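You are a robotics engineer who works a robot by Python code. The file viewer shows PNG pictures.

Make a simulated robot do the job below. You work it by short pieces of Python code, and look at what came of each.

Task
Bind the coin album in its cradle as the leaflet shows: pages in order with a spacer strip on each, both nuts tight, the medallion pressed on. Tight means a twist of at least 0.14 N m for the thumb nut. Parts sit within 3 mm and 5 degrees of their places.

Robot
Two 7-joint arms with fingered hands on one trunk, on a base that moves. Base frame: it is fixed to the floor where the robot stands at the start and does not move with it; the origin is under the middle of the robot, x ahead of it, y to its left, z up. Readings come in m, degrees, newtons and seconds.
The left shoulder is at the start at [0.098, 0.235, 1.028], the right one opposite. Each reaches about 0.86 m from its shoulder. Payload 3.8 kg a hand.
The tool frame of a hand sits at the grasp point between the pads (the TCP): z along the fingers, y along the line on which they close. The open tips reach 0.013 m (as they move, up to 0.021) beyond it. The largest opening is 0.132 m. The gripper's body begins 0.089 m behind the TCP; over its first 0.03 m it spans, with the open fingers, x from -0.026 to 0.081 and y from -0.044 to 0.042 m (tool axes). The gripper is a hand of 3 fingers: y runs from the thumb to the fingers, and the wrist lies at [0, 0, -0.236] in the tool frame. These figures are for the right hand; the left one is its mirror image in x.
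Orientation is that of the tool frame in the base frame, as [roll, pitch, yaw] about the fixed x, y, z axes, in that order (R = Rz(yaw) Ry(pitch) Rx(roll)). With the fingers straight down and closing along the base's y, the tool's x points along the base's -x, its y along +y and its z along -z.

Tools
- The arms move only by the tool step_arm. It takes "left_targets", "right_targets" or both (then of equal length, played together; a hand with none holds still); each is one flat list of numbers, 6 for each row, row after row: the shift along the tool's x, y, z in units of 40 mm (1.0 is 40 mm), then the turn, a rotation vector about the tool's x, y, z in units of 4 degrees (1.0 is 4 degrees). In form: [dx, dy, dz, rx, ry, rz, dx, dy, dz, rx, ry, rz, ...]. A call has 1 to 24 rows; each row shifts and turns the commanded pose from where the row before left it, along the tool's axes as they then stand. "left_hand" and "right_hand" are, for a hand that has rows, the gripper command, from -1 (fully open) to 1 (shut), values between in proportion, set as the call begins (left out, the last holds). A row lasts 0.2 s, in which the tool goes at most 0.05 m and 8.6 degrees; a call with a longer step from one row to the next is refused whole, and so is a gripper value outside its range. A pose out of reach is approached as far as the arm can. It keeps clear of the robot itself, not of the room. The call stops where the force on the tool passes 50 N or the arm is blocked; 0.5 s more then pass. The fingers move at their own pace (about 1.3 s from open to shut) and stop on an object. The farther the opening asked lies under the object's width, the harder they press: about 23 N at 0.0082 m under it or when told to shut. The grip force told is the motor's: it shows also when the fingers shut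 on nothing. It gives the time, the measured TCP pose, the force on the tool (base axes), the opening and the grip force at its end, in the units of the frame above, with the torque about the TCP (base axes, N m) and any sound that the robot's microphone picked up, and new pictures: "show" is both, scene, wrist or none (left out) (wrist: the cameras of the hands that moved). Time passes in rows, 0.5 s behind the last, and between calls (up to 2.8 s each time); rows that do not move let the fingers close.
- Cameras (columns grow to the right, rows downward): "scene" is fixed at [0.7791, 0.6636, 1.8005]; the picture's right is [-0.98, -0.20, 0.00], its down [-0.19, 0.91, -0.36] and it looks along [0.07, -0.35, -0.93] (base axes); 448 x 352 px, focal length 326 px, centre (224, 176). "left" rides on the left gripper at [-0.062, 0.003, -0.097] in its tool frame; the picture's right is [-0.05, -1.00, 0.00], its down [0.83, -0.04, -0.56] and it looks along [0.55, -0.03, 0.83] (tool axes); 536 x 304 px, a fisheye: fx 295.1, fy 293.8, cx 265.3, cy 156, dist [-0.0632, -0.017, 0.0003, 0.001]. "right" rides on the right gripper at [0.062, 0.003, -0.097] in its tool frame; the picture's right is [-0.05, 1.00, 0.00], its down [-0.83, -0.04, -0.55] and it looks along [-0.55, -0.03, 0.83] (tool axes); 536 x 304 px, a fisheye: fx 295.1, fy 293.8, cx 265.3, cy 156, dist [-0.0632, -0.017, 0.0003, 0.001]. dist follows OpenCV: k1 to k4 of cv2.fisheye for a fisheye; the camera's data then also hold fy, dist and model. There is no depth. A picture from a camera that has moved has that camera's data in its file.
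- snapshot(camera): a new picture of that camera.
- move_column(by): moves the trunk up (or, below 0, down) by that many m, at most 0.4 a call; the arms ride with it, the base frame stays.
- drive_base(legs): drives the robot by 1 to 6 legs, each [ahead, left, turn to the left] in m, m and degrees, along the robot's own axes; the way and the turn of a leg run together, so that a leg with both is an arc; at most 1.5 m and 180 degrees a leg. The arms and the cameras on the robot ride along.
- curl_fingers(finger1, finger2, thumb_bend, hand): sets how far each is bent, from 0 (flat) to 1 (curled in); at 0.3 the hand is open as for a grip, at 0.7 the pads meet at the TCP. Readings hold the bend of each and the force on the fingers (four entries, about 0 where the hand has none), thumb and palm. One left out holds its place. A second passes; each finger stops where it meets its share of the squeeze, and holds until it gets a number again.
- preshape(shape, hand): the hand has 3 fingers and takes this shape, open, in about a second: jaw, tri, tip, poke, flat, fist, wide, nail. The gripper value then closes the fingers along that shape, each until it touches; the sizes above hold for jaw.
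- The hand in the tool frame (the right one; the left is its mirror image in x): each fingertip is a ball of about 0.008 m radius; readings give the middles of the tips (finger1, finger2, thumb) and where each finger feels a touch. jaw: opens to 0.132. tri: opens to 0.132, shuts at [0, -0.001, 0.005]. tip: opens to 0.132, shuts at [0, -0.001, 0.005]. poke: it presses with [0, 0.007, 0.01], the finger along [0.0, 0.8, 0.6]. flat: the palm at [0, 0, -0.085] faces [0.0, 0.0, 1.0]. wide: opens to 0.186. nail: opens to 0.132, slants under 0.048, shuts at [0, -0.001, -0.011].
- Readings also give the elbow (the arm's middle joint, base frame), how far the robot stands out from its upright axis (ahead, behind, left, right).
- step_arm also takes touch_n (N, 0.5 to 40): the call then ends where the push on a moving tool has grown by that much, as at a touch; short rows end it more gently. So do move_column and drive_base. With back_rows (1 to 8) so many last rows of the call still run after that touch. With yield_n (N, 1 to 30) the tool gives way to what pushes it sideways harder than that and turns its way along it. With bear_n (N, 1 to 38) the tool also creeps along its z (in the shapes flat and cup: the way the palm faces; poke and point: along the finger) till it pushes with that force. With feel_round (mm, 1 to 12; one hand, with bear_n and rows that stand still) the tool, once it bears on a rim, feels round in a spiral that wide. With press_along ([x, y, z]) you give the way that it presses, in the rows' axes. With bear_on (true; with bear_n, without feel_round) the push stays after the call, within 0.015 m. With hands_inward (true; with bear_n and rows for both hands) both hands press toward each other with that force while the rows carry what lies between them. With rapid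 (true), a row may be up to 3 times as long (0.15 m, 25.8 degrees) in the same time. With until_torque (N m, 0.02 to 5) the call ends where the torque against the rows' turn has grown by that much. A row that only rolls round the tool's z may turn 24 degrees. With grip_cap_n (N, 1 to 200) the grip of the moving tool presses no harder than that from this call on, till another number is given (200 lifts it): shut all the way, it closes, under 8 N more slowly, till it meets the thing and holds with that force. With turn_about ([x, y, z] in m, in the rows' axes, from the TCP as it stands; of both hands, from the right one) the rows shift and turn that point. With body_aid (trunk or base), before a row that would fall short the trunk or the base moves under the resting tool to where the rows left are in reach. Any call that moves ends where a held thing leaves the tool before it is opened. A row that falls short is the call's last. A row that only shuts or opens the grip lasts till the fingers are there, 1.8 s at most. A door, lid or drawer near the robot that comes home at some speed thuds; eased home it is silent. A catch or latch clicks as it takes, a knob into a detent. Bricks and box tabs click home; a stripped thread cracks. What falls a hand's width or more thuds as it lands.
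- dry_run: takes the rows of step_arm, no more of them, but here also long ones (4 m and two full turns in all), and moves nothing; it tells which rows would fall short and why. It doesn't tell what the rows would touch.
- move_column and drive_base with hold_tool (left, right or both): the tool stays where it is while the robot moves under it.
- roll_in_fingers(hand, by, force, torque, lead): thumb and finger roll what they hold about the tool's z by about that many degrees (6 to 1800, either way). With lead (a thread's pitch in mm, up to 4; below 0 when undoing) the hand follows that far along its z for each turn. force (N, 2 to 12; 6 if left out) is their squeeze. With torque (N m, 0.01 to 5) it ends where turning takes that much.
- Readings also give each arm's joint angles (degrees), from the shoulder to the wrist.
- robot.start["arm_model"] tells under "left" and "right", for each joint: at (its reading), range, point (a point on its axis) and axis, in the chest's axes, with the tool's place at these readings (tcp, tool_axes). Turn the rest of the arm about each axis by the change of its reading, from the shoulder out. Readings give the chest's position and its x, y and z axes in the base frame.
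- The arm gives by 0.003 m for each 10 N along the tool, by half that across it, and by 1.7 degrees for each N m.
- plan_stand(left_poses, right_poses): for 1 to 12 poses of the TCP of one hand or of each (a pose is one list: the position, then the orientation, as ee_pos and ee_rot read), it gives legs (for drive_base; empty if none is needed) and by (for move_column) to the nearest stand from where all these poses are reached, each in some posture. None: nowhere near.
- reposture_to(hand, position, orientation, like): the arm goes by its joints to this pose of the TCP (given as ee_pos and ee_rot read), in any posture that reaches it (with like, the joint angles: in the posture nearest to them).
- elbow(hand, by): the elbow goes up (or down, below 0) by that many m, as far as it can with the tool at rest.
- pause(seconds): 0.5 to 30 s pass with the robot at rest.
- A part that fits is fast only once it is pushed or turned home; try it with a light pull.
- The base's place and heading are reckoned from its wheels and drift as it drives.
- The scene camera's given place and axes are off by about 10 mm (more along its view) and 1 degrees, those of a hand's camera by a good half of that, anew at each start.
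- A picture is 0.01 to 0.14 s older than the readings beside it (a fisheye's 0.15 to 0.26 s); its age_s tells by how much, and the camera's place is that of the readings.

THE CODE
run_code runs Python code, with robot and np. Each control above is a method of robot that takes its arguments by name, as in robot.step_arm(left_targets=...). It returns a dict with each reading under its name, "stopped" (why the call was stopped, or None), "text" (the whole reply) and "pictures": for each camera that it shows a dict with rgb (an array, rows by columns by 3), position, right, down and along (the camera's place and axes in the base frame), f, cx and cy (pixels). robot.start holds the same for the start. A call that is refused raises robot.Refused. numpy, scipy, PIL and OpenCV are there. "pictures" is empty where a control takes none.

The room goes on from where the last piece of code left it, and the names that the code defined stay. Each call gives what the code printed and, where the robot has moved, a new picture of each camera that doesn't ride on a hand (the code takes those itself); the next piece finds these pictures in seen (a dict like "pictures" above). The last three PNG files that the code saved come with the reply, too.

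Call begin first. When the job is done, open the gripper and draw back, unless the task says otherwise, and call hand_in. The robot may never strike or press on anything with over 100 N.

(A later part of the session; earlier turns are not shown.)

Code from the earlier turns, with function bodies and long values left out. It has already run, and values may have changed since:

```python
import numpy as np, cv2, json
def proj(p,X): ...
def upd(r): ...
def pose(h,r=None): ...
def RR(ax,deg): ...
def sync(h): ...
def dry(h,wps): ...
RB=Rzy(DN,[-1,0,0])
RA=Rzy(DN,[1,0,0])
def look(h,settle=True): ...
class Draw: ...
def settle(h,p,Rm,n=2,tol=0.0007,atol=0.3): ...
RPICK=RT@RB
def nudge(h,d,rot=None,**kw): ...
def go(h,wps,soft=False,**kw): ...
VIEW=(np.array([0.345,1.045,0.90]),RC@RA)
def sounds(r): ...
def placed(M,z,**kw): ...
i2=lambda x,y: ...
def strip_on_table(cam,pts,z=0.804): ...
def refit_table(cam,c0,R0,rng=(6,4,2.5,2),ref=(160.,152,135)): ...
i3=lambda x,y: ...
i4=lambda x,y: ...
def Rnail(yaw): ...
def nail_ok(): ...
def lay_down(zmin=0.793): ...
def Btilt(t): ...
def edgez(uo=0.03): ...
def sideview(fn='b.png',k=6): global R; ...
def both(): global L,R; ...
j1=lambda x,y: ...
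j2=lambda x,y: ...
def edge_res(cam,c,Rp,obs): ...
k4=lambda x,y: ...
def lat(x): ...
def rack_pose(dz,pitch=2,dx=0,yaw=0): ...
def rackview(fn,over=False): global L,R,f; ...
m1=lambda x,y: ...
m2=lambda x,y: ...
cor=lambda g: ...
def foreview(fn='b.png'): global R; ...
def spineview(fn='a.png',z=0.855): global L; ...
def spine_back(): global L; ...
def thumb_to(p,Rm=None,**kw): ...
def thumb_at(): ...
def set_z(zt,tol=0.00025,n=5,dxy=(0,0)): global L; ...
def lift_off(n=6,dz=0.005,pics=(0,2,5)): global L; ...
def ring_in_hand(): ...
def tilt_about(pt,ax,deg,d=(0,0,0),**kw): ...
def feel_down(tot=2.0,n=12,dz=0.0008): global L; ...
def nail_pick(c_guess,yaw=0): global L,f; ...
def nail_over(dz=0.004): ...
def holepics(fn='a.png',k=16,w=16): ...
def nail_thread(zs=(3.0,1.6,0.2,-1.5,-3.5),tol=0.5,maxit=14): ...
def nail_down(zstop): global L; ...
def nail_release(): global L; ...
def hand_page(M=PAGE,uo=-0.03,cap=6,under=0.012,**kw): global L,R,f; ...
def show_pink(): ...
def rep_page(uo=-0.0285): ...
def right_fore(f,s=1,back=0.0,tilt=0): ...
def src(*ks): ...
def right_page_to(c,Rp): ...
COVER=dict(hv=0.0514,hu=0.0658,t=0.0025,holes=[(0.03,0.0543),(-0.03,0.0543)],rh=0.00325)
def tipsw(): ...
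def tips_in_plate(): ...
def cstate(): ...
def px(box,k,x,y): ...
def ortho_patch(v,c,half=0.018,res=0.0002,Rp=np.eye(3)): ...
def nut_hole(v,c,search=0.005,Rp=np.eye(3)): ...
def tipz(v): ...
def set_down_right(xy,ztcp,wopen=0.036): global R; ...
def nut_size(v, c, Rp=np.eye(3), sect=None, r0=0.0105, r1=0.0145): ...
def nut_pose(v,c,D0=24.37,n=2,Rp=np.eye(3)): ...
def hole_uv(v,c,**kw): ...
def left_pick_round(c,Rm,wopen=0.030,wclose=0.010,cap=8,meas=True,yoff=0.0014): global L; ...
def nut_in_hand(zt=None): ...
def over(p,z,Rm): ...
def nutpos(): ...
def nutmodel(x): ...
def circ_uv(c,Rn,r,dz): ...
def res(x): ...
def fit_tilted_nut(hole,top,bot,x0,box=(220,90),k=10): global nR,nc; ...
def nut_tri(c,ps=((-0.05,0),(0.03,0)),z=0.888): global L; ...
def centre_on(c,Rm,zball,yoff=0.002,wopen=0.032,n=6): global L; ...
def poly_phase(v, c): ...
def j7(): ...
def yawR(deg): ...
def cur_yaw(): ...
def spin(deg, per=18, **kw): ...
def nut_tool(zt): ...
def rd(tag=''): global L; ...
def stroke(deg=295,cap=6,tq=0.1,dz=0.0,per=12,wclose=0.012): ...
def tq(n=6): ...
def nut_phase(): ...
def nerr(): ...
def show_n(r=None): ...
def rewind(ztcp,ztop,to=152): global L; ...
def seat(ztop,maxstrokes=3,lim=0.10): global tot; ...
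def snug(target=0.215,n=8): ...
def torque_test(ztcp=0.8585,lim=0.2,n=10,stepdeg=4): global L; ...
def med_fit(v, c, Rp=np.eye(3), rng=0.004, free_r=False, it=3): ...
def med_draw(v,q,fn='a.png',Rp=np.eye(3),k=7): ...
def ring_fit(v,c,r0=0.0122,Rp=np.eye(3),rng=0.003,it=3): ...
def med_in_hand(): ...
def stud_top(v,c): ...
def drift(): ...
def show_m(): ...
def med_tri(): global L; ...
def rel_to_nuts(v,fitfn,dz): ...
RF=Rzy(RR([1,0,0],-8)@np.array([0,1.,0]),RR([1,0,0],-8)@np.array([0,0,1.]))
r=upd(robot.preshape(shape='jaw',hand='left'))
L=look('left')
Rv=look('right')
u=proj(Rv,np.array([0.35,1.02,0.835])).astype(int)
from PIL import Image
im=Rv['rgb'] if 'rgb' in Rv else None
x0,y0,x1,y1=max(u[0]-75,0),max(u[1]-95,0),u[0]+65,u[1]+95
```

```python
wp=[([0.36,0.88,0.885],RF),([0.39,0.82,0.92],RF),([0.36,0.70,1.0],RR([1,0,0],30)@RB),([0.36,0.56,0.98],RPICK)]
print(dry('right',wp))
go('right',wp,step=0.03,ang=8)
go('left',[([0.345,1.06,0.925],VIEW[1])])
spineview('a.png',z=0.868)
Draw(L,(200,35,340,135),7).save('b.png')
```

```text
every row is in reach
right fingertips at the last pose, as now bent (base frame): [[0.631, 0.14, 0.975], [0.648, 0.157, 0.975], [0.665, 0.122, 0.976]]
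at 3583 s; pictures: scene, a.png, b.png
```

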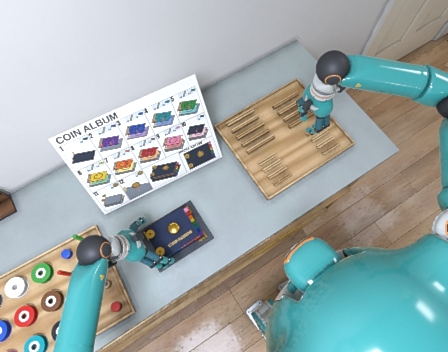

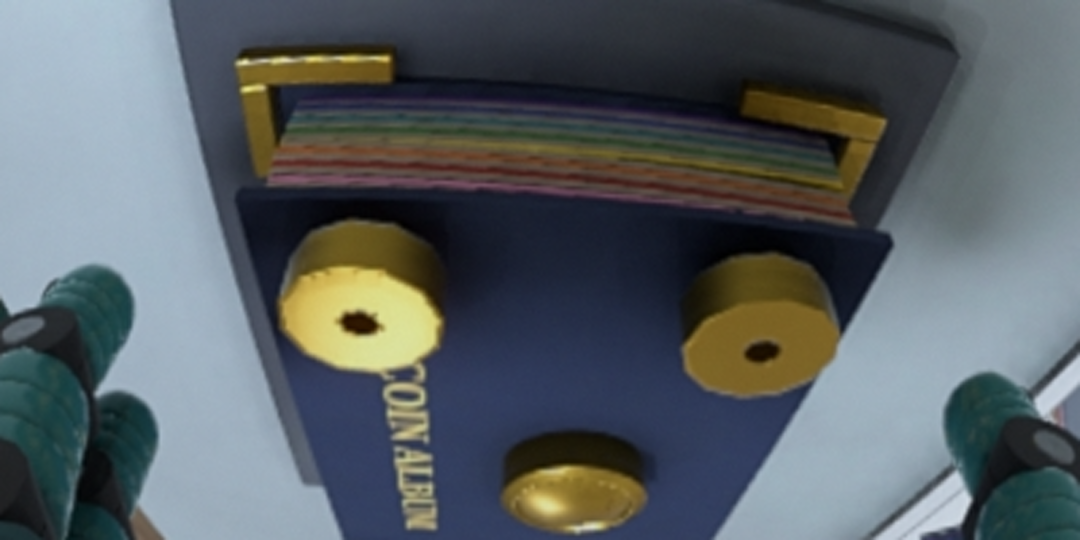

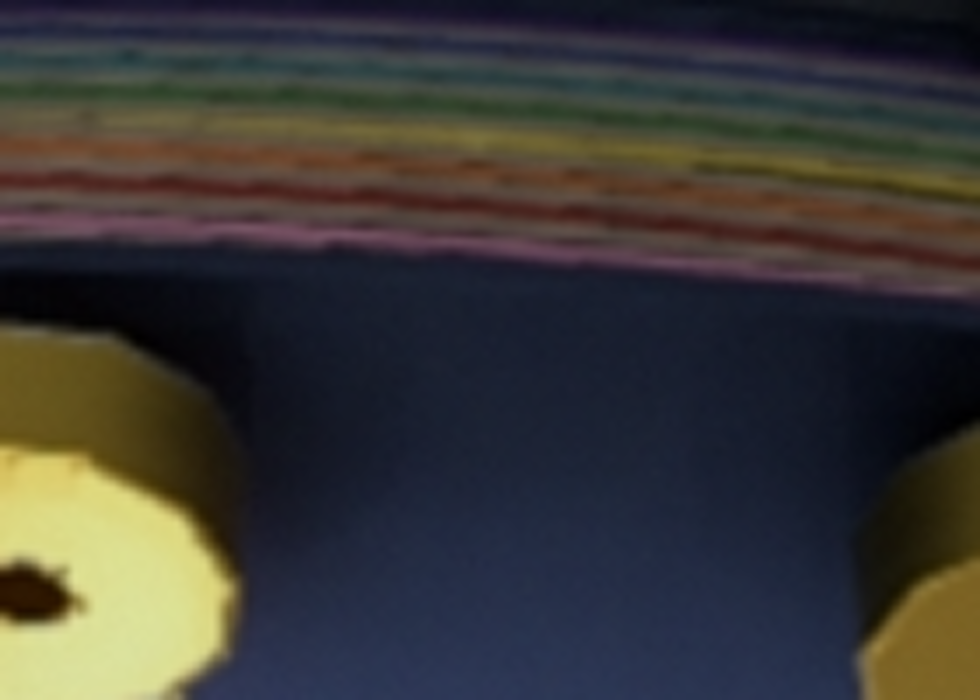

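```python
spine_back()
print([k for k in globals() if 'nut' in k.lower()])
im=Rv['rgb']
for nm,P in [('a',[0.3159,1.1071,0.849]),('b',[0.3757,1.1053,0.849])]:
    u=proj(Rv,np.array(P));print(u)
x0,y0,x1,y1=245,10,295,115
sub=im[y0:y1,x0:x1].astype(float)
sub=np.clip((sub/255)**0.6*255,0,255).astype(np.uint8)
Image.fromarray(sub).resize(((x1-x0)*11,(y1-y0)*11),Image.BICUBIC).rotate(90,expand=True).save('a.png')
Draw(L,None,2).save('b.png')
```

```text
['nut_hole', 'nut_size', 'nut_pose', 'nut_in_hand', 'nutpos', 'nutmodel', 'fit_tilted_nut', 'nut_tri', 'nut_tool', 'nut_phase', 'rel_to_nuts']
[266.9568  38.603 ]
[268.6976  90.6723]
at 3590 s; pictures: scene, a.png, b.png
```

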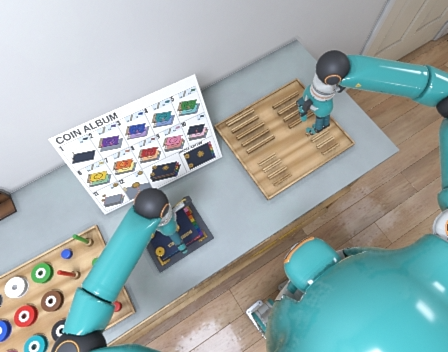

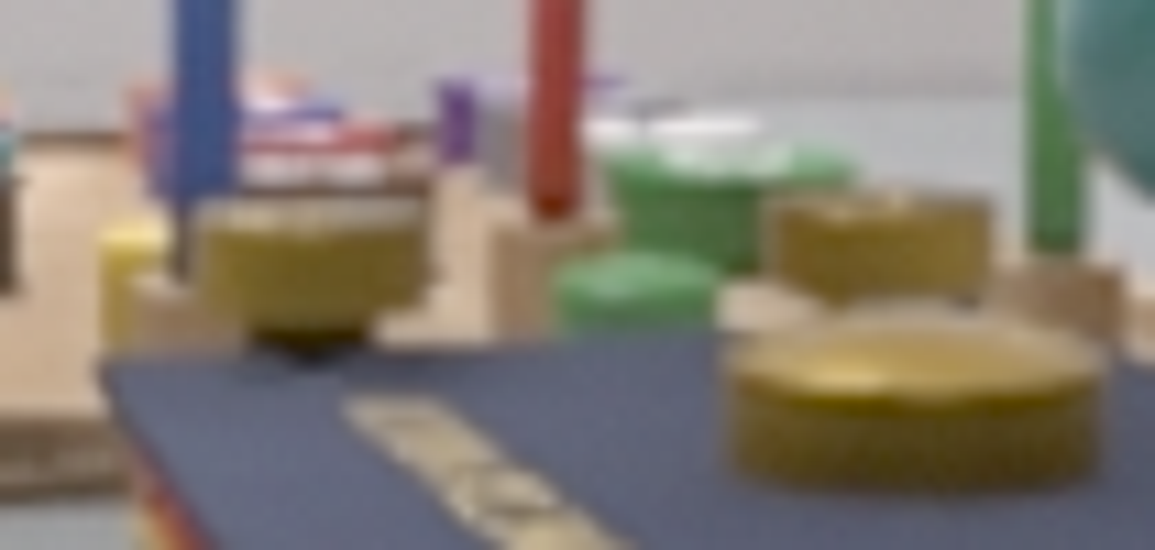

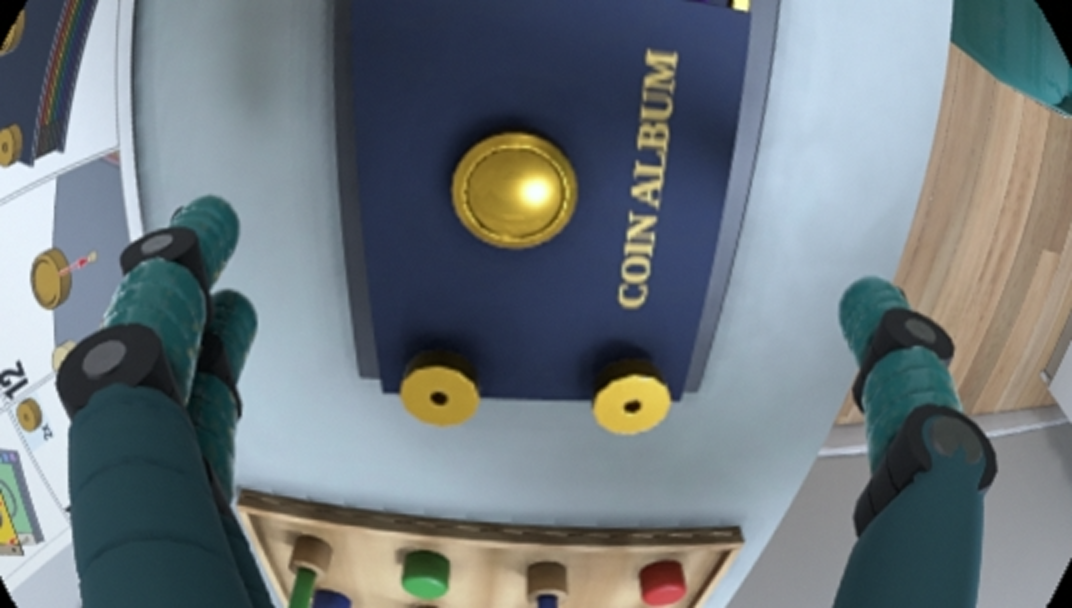

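```python
go('left',[([0.33,1.03,0.96],VIEW[1])]);L=look('left');Draw(L,None,2).save('a.png')
print(dry('left',[([0.30,1.10,1.03],VIEW[1])]))
go('left',[([0.30,1.10,1.03],VIEW[1])])
r=upd(robot.step_arm(left_targets=[0.]*6*7,right_targets=[0.]*6*7,left_hand=-1,right_hand=-1))
print(r['left_width'],r['right_width'],r['left_contact_force'],r['right_contact_force'],pose('left')[0],pose('right')[0])
Rv=look('right');Draw(Rv,None,2).save('b.png')
s=robot.snapshot(camera='scene')['pictures']['scene']['rgb']
s0=robot.start['pictures']['scene']['rgb']
Image.fromarray(np.hstack([s0,s])).resize((448*4,352*2),Image.BICUBIC).save('c.png')
```

```text
every row is in reach
left fingertips at the last pose, as now bent (base frame): [[1.036, 0.496, 1.022], [1.053, 0.512, 1.022], [0.944, 0.611, 1.025]]
0.1316 0.1318 [1.3, 0.4, -0.3] [1.1, 0.1, 0.0] [0.3017 1.1008 1.0297] [0.3615 0.561  0.9794]
at 3596 s; pictures: scene, a.png, b.png, c.png
```

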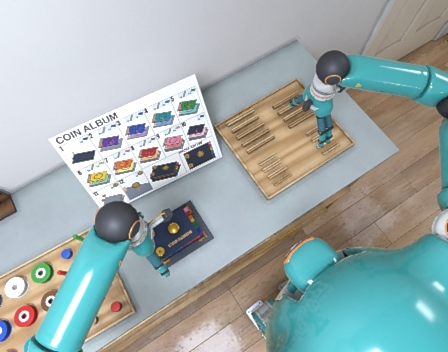

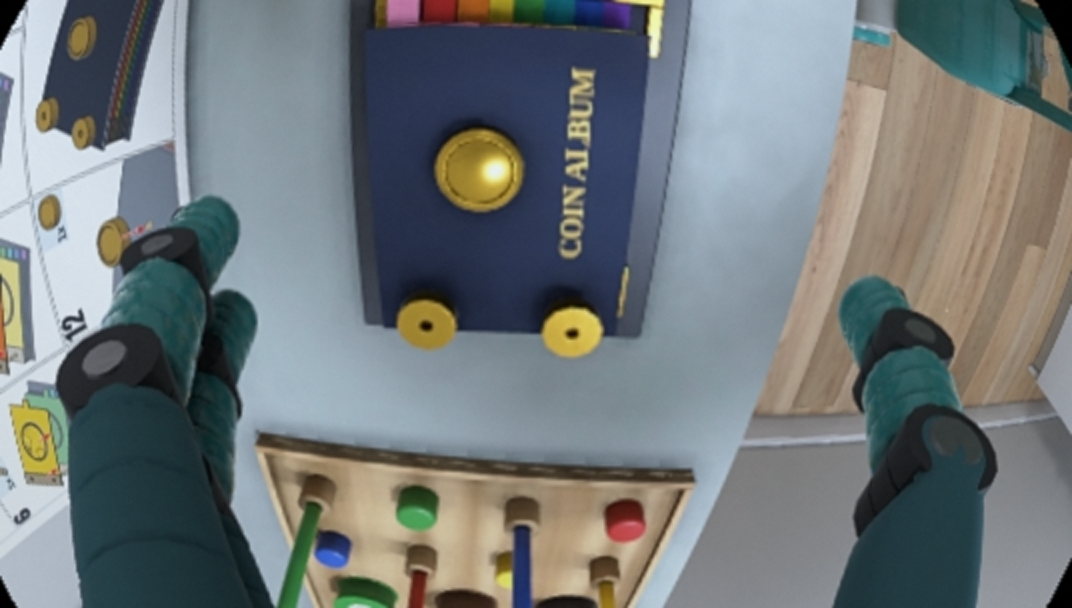

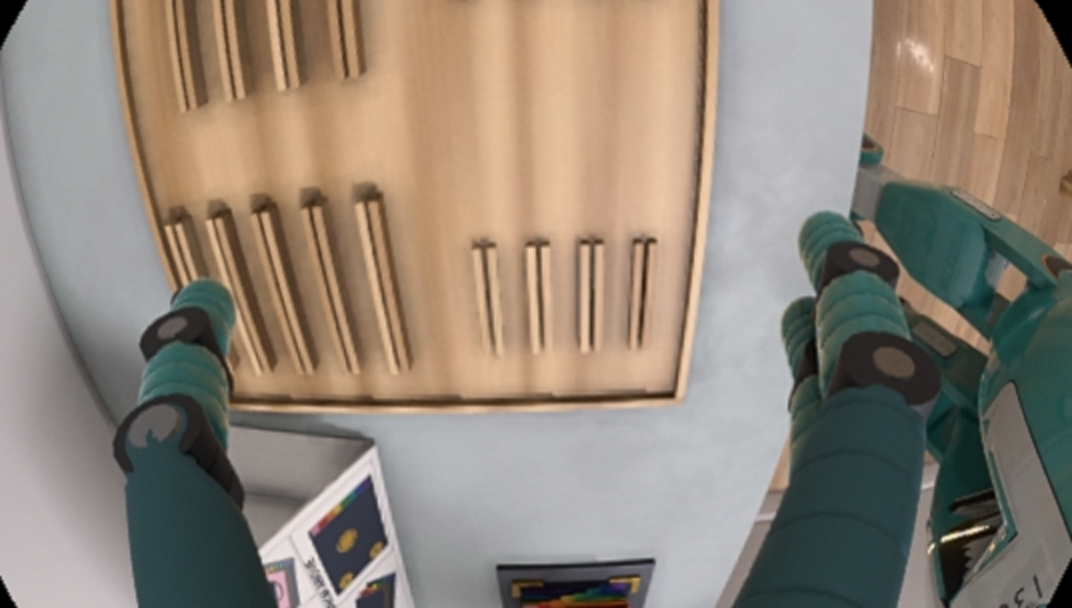

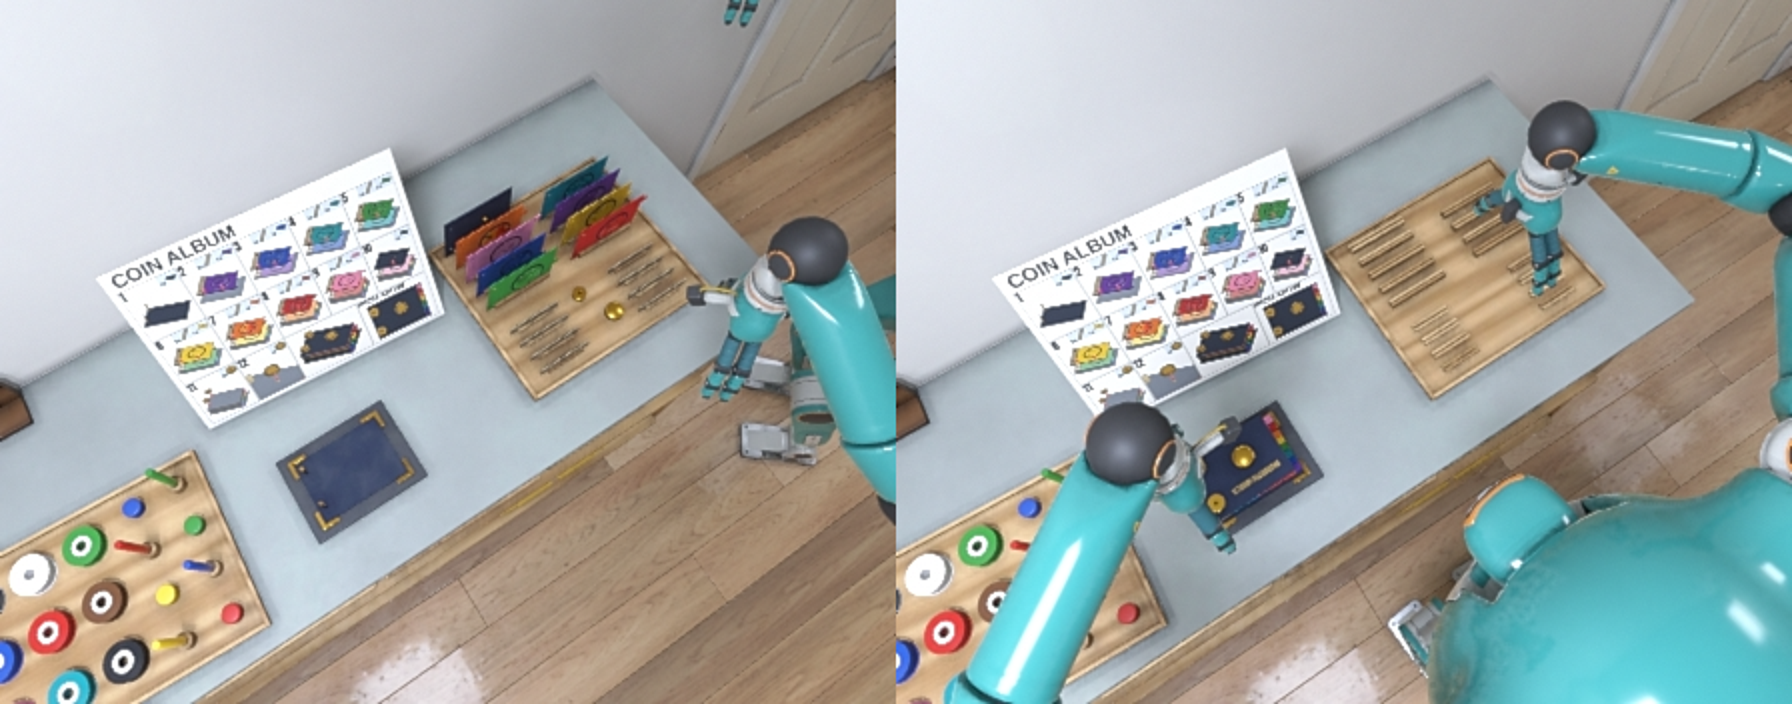

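Request:
hand_in()

```text
Handed in.
```

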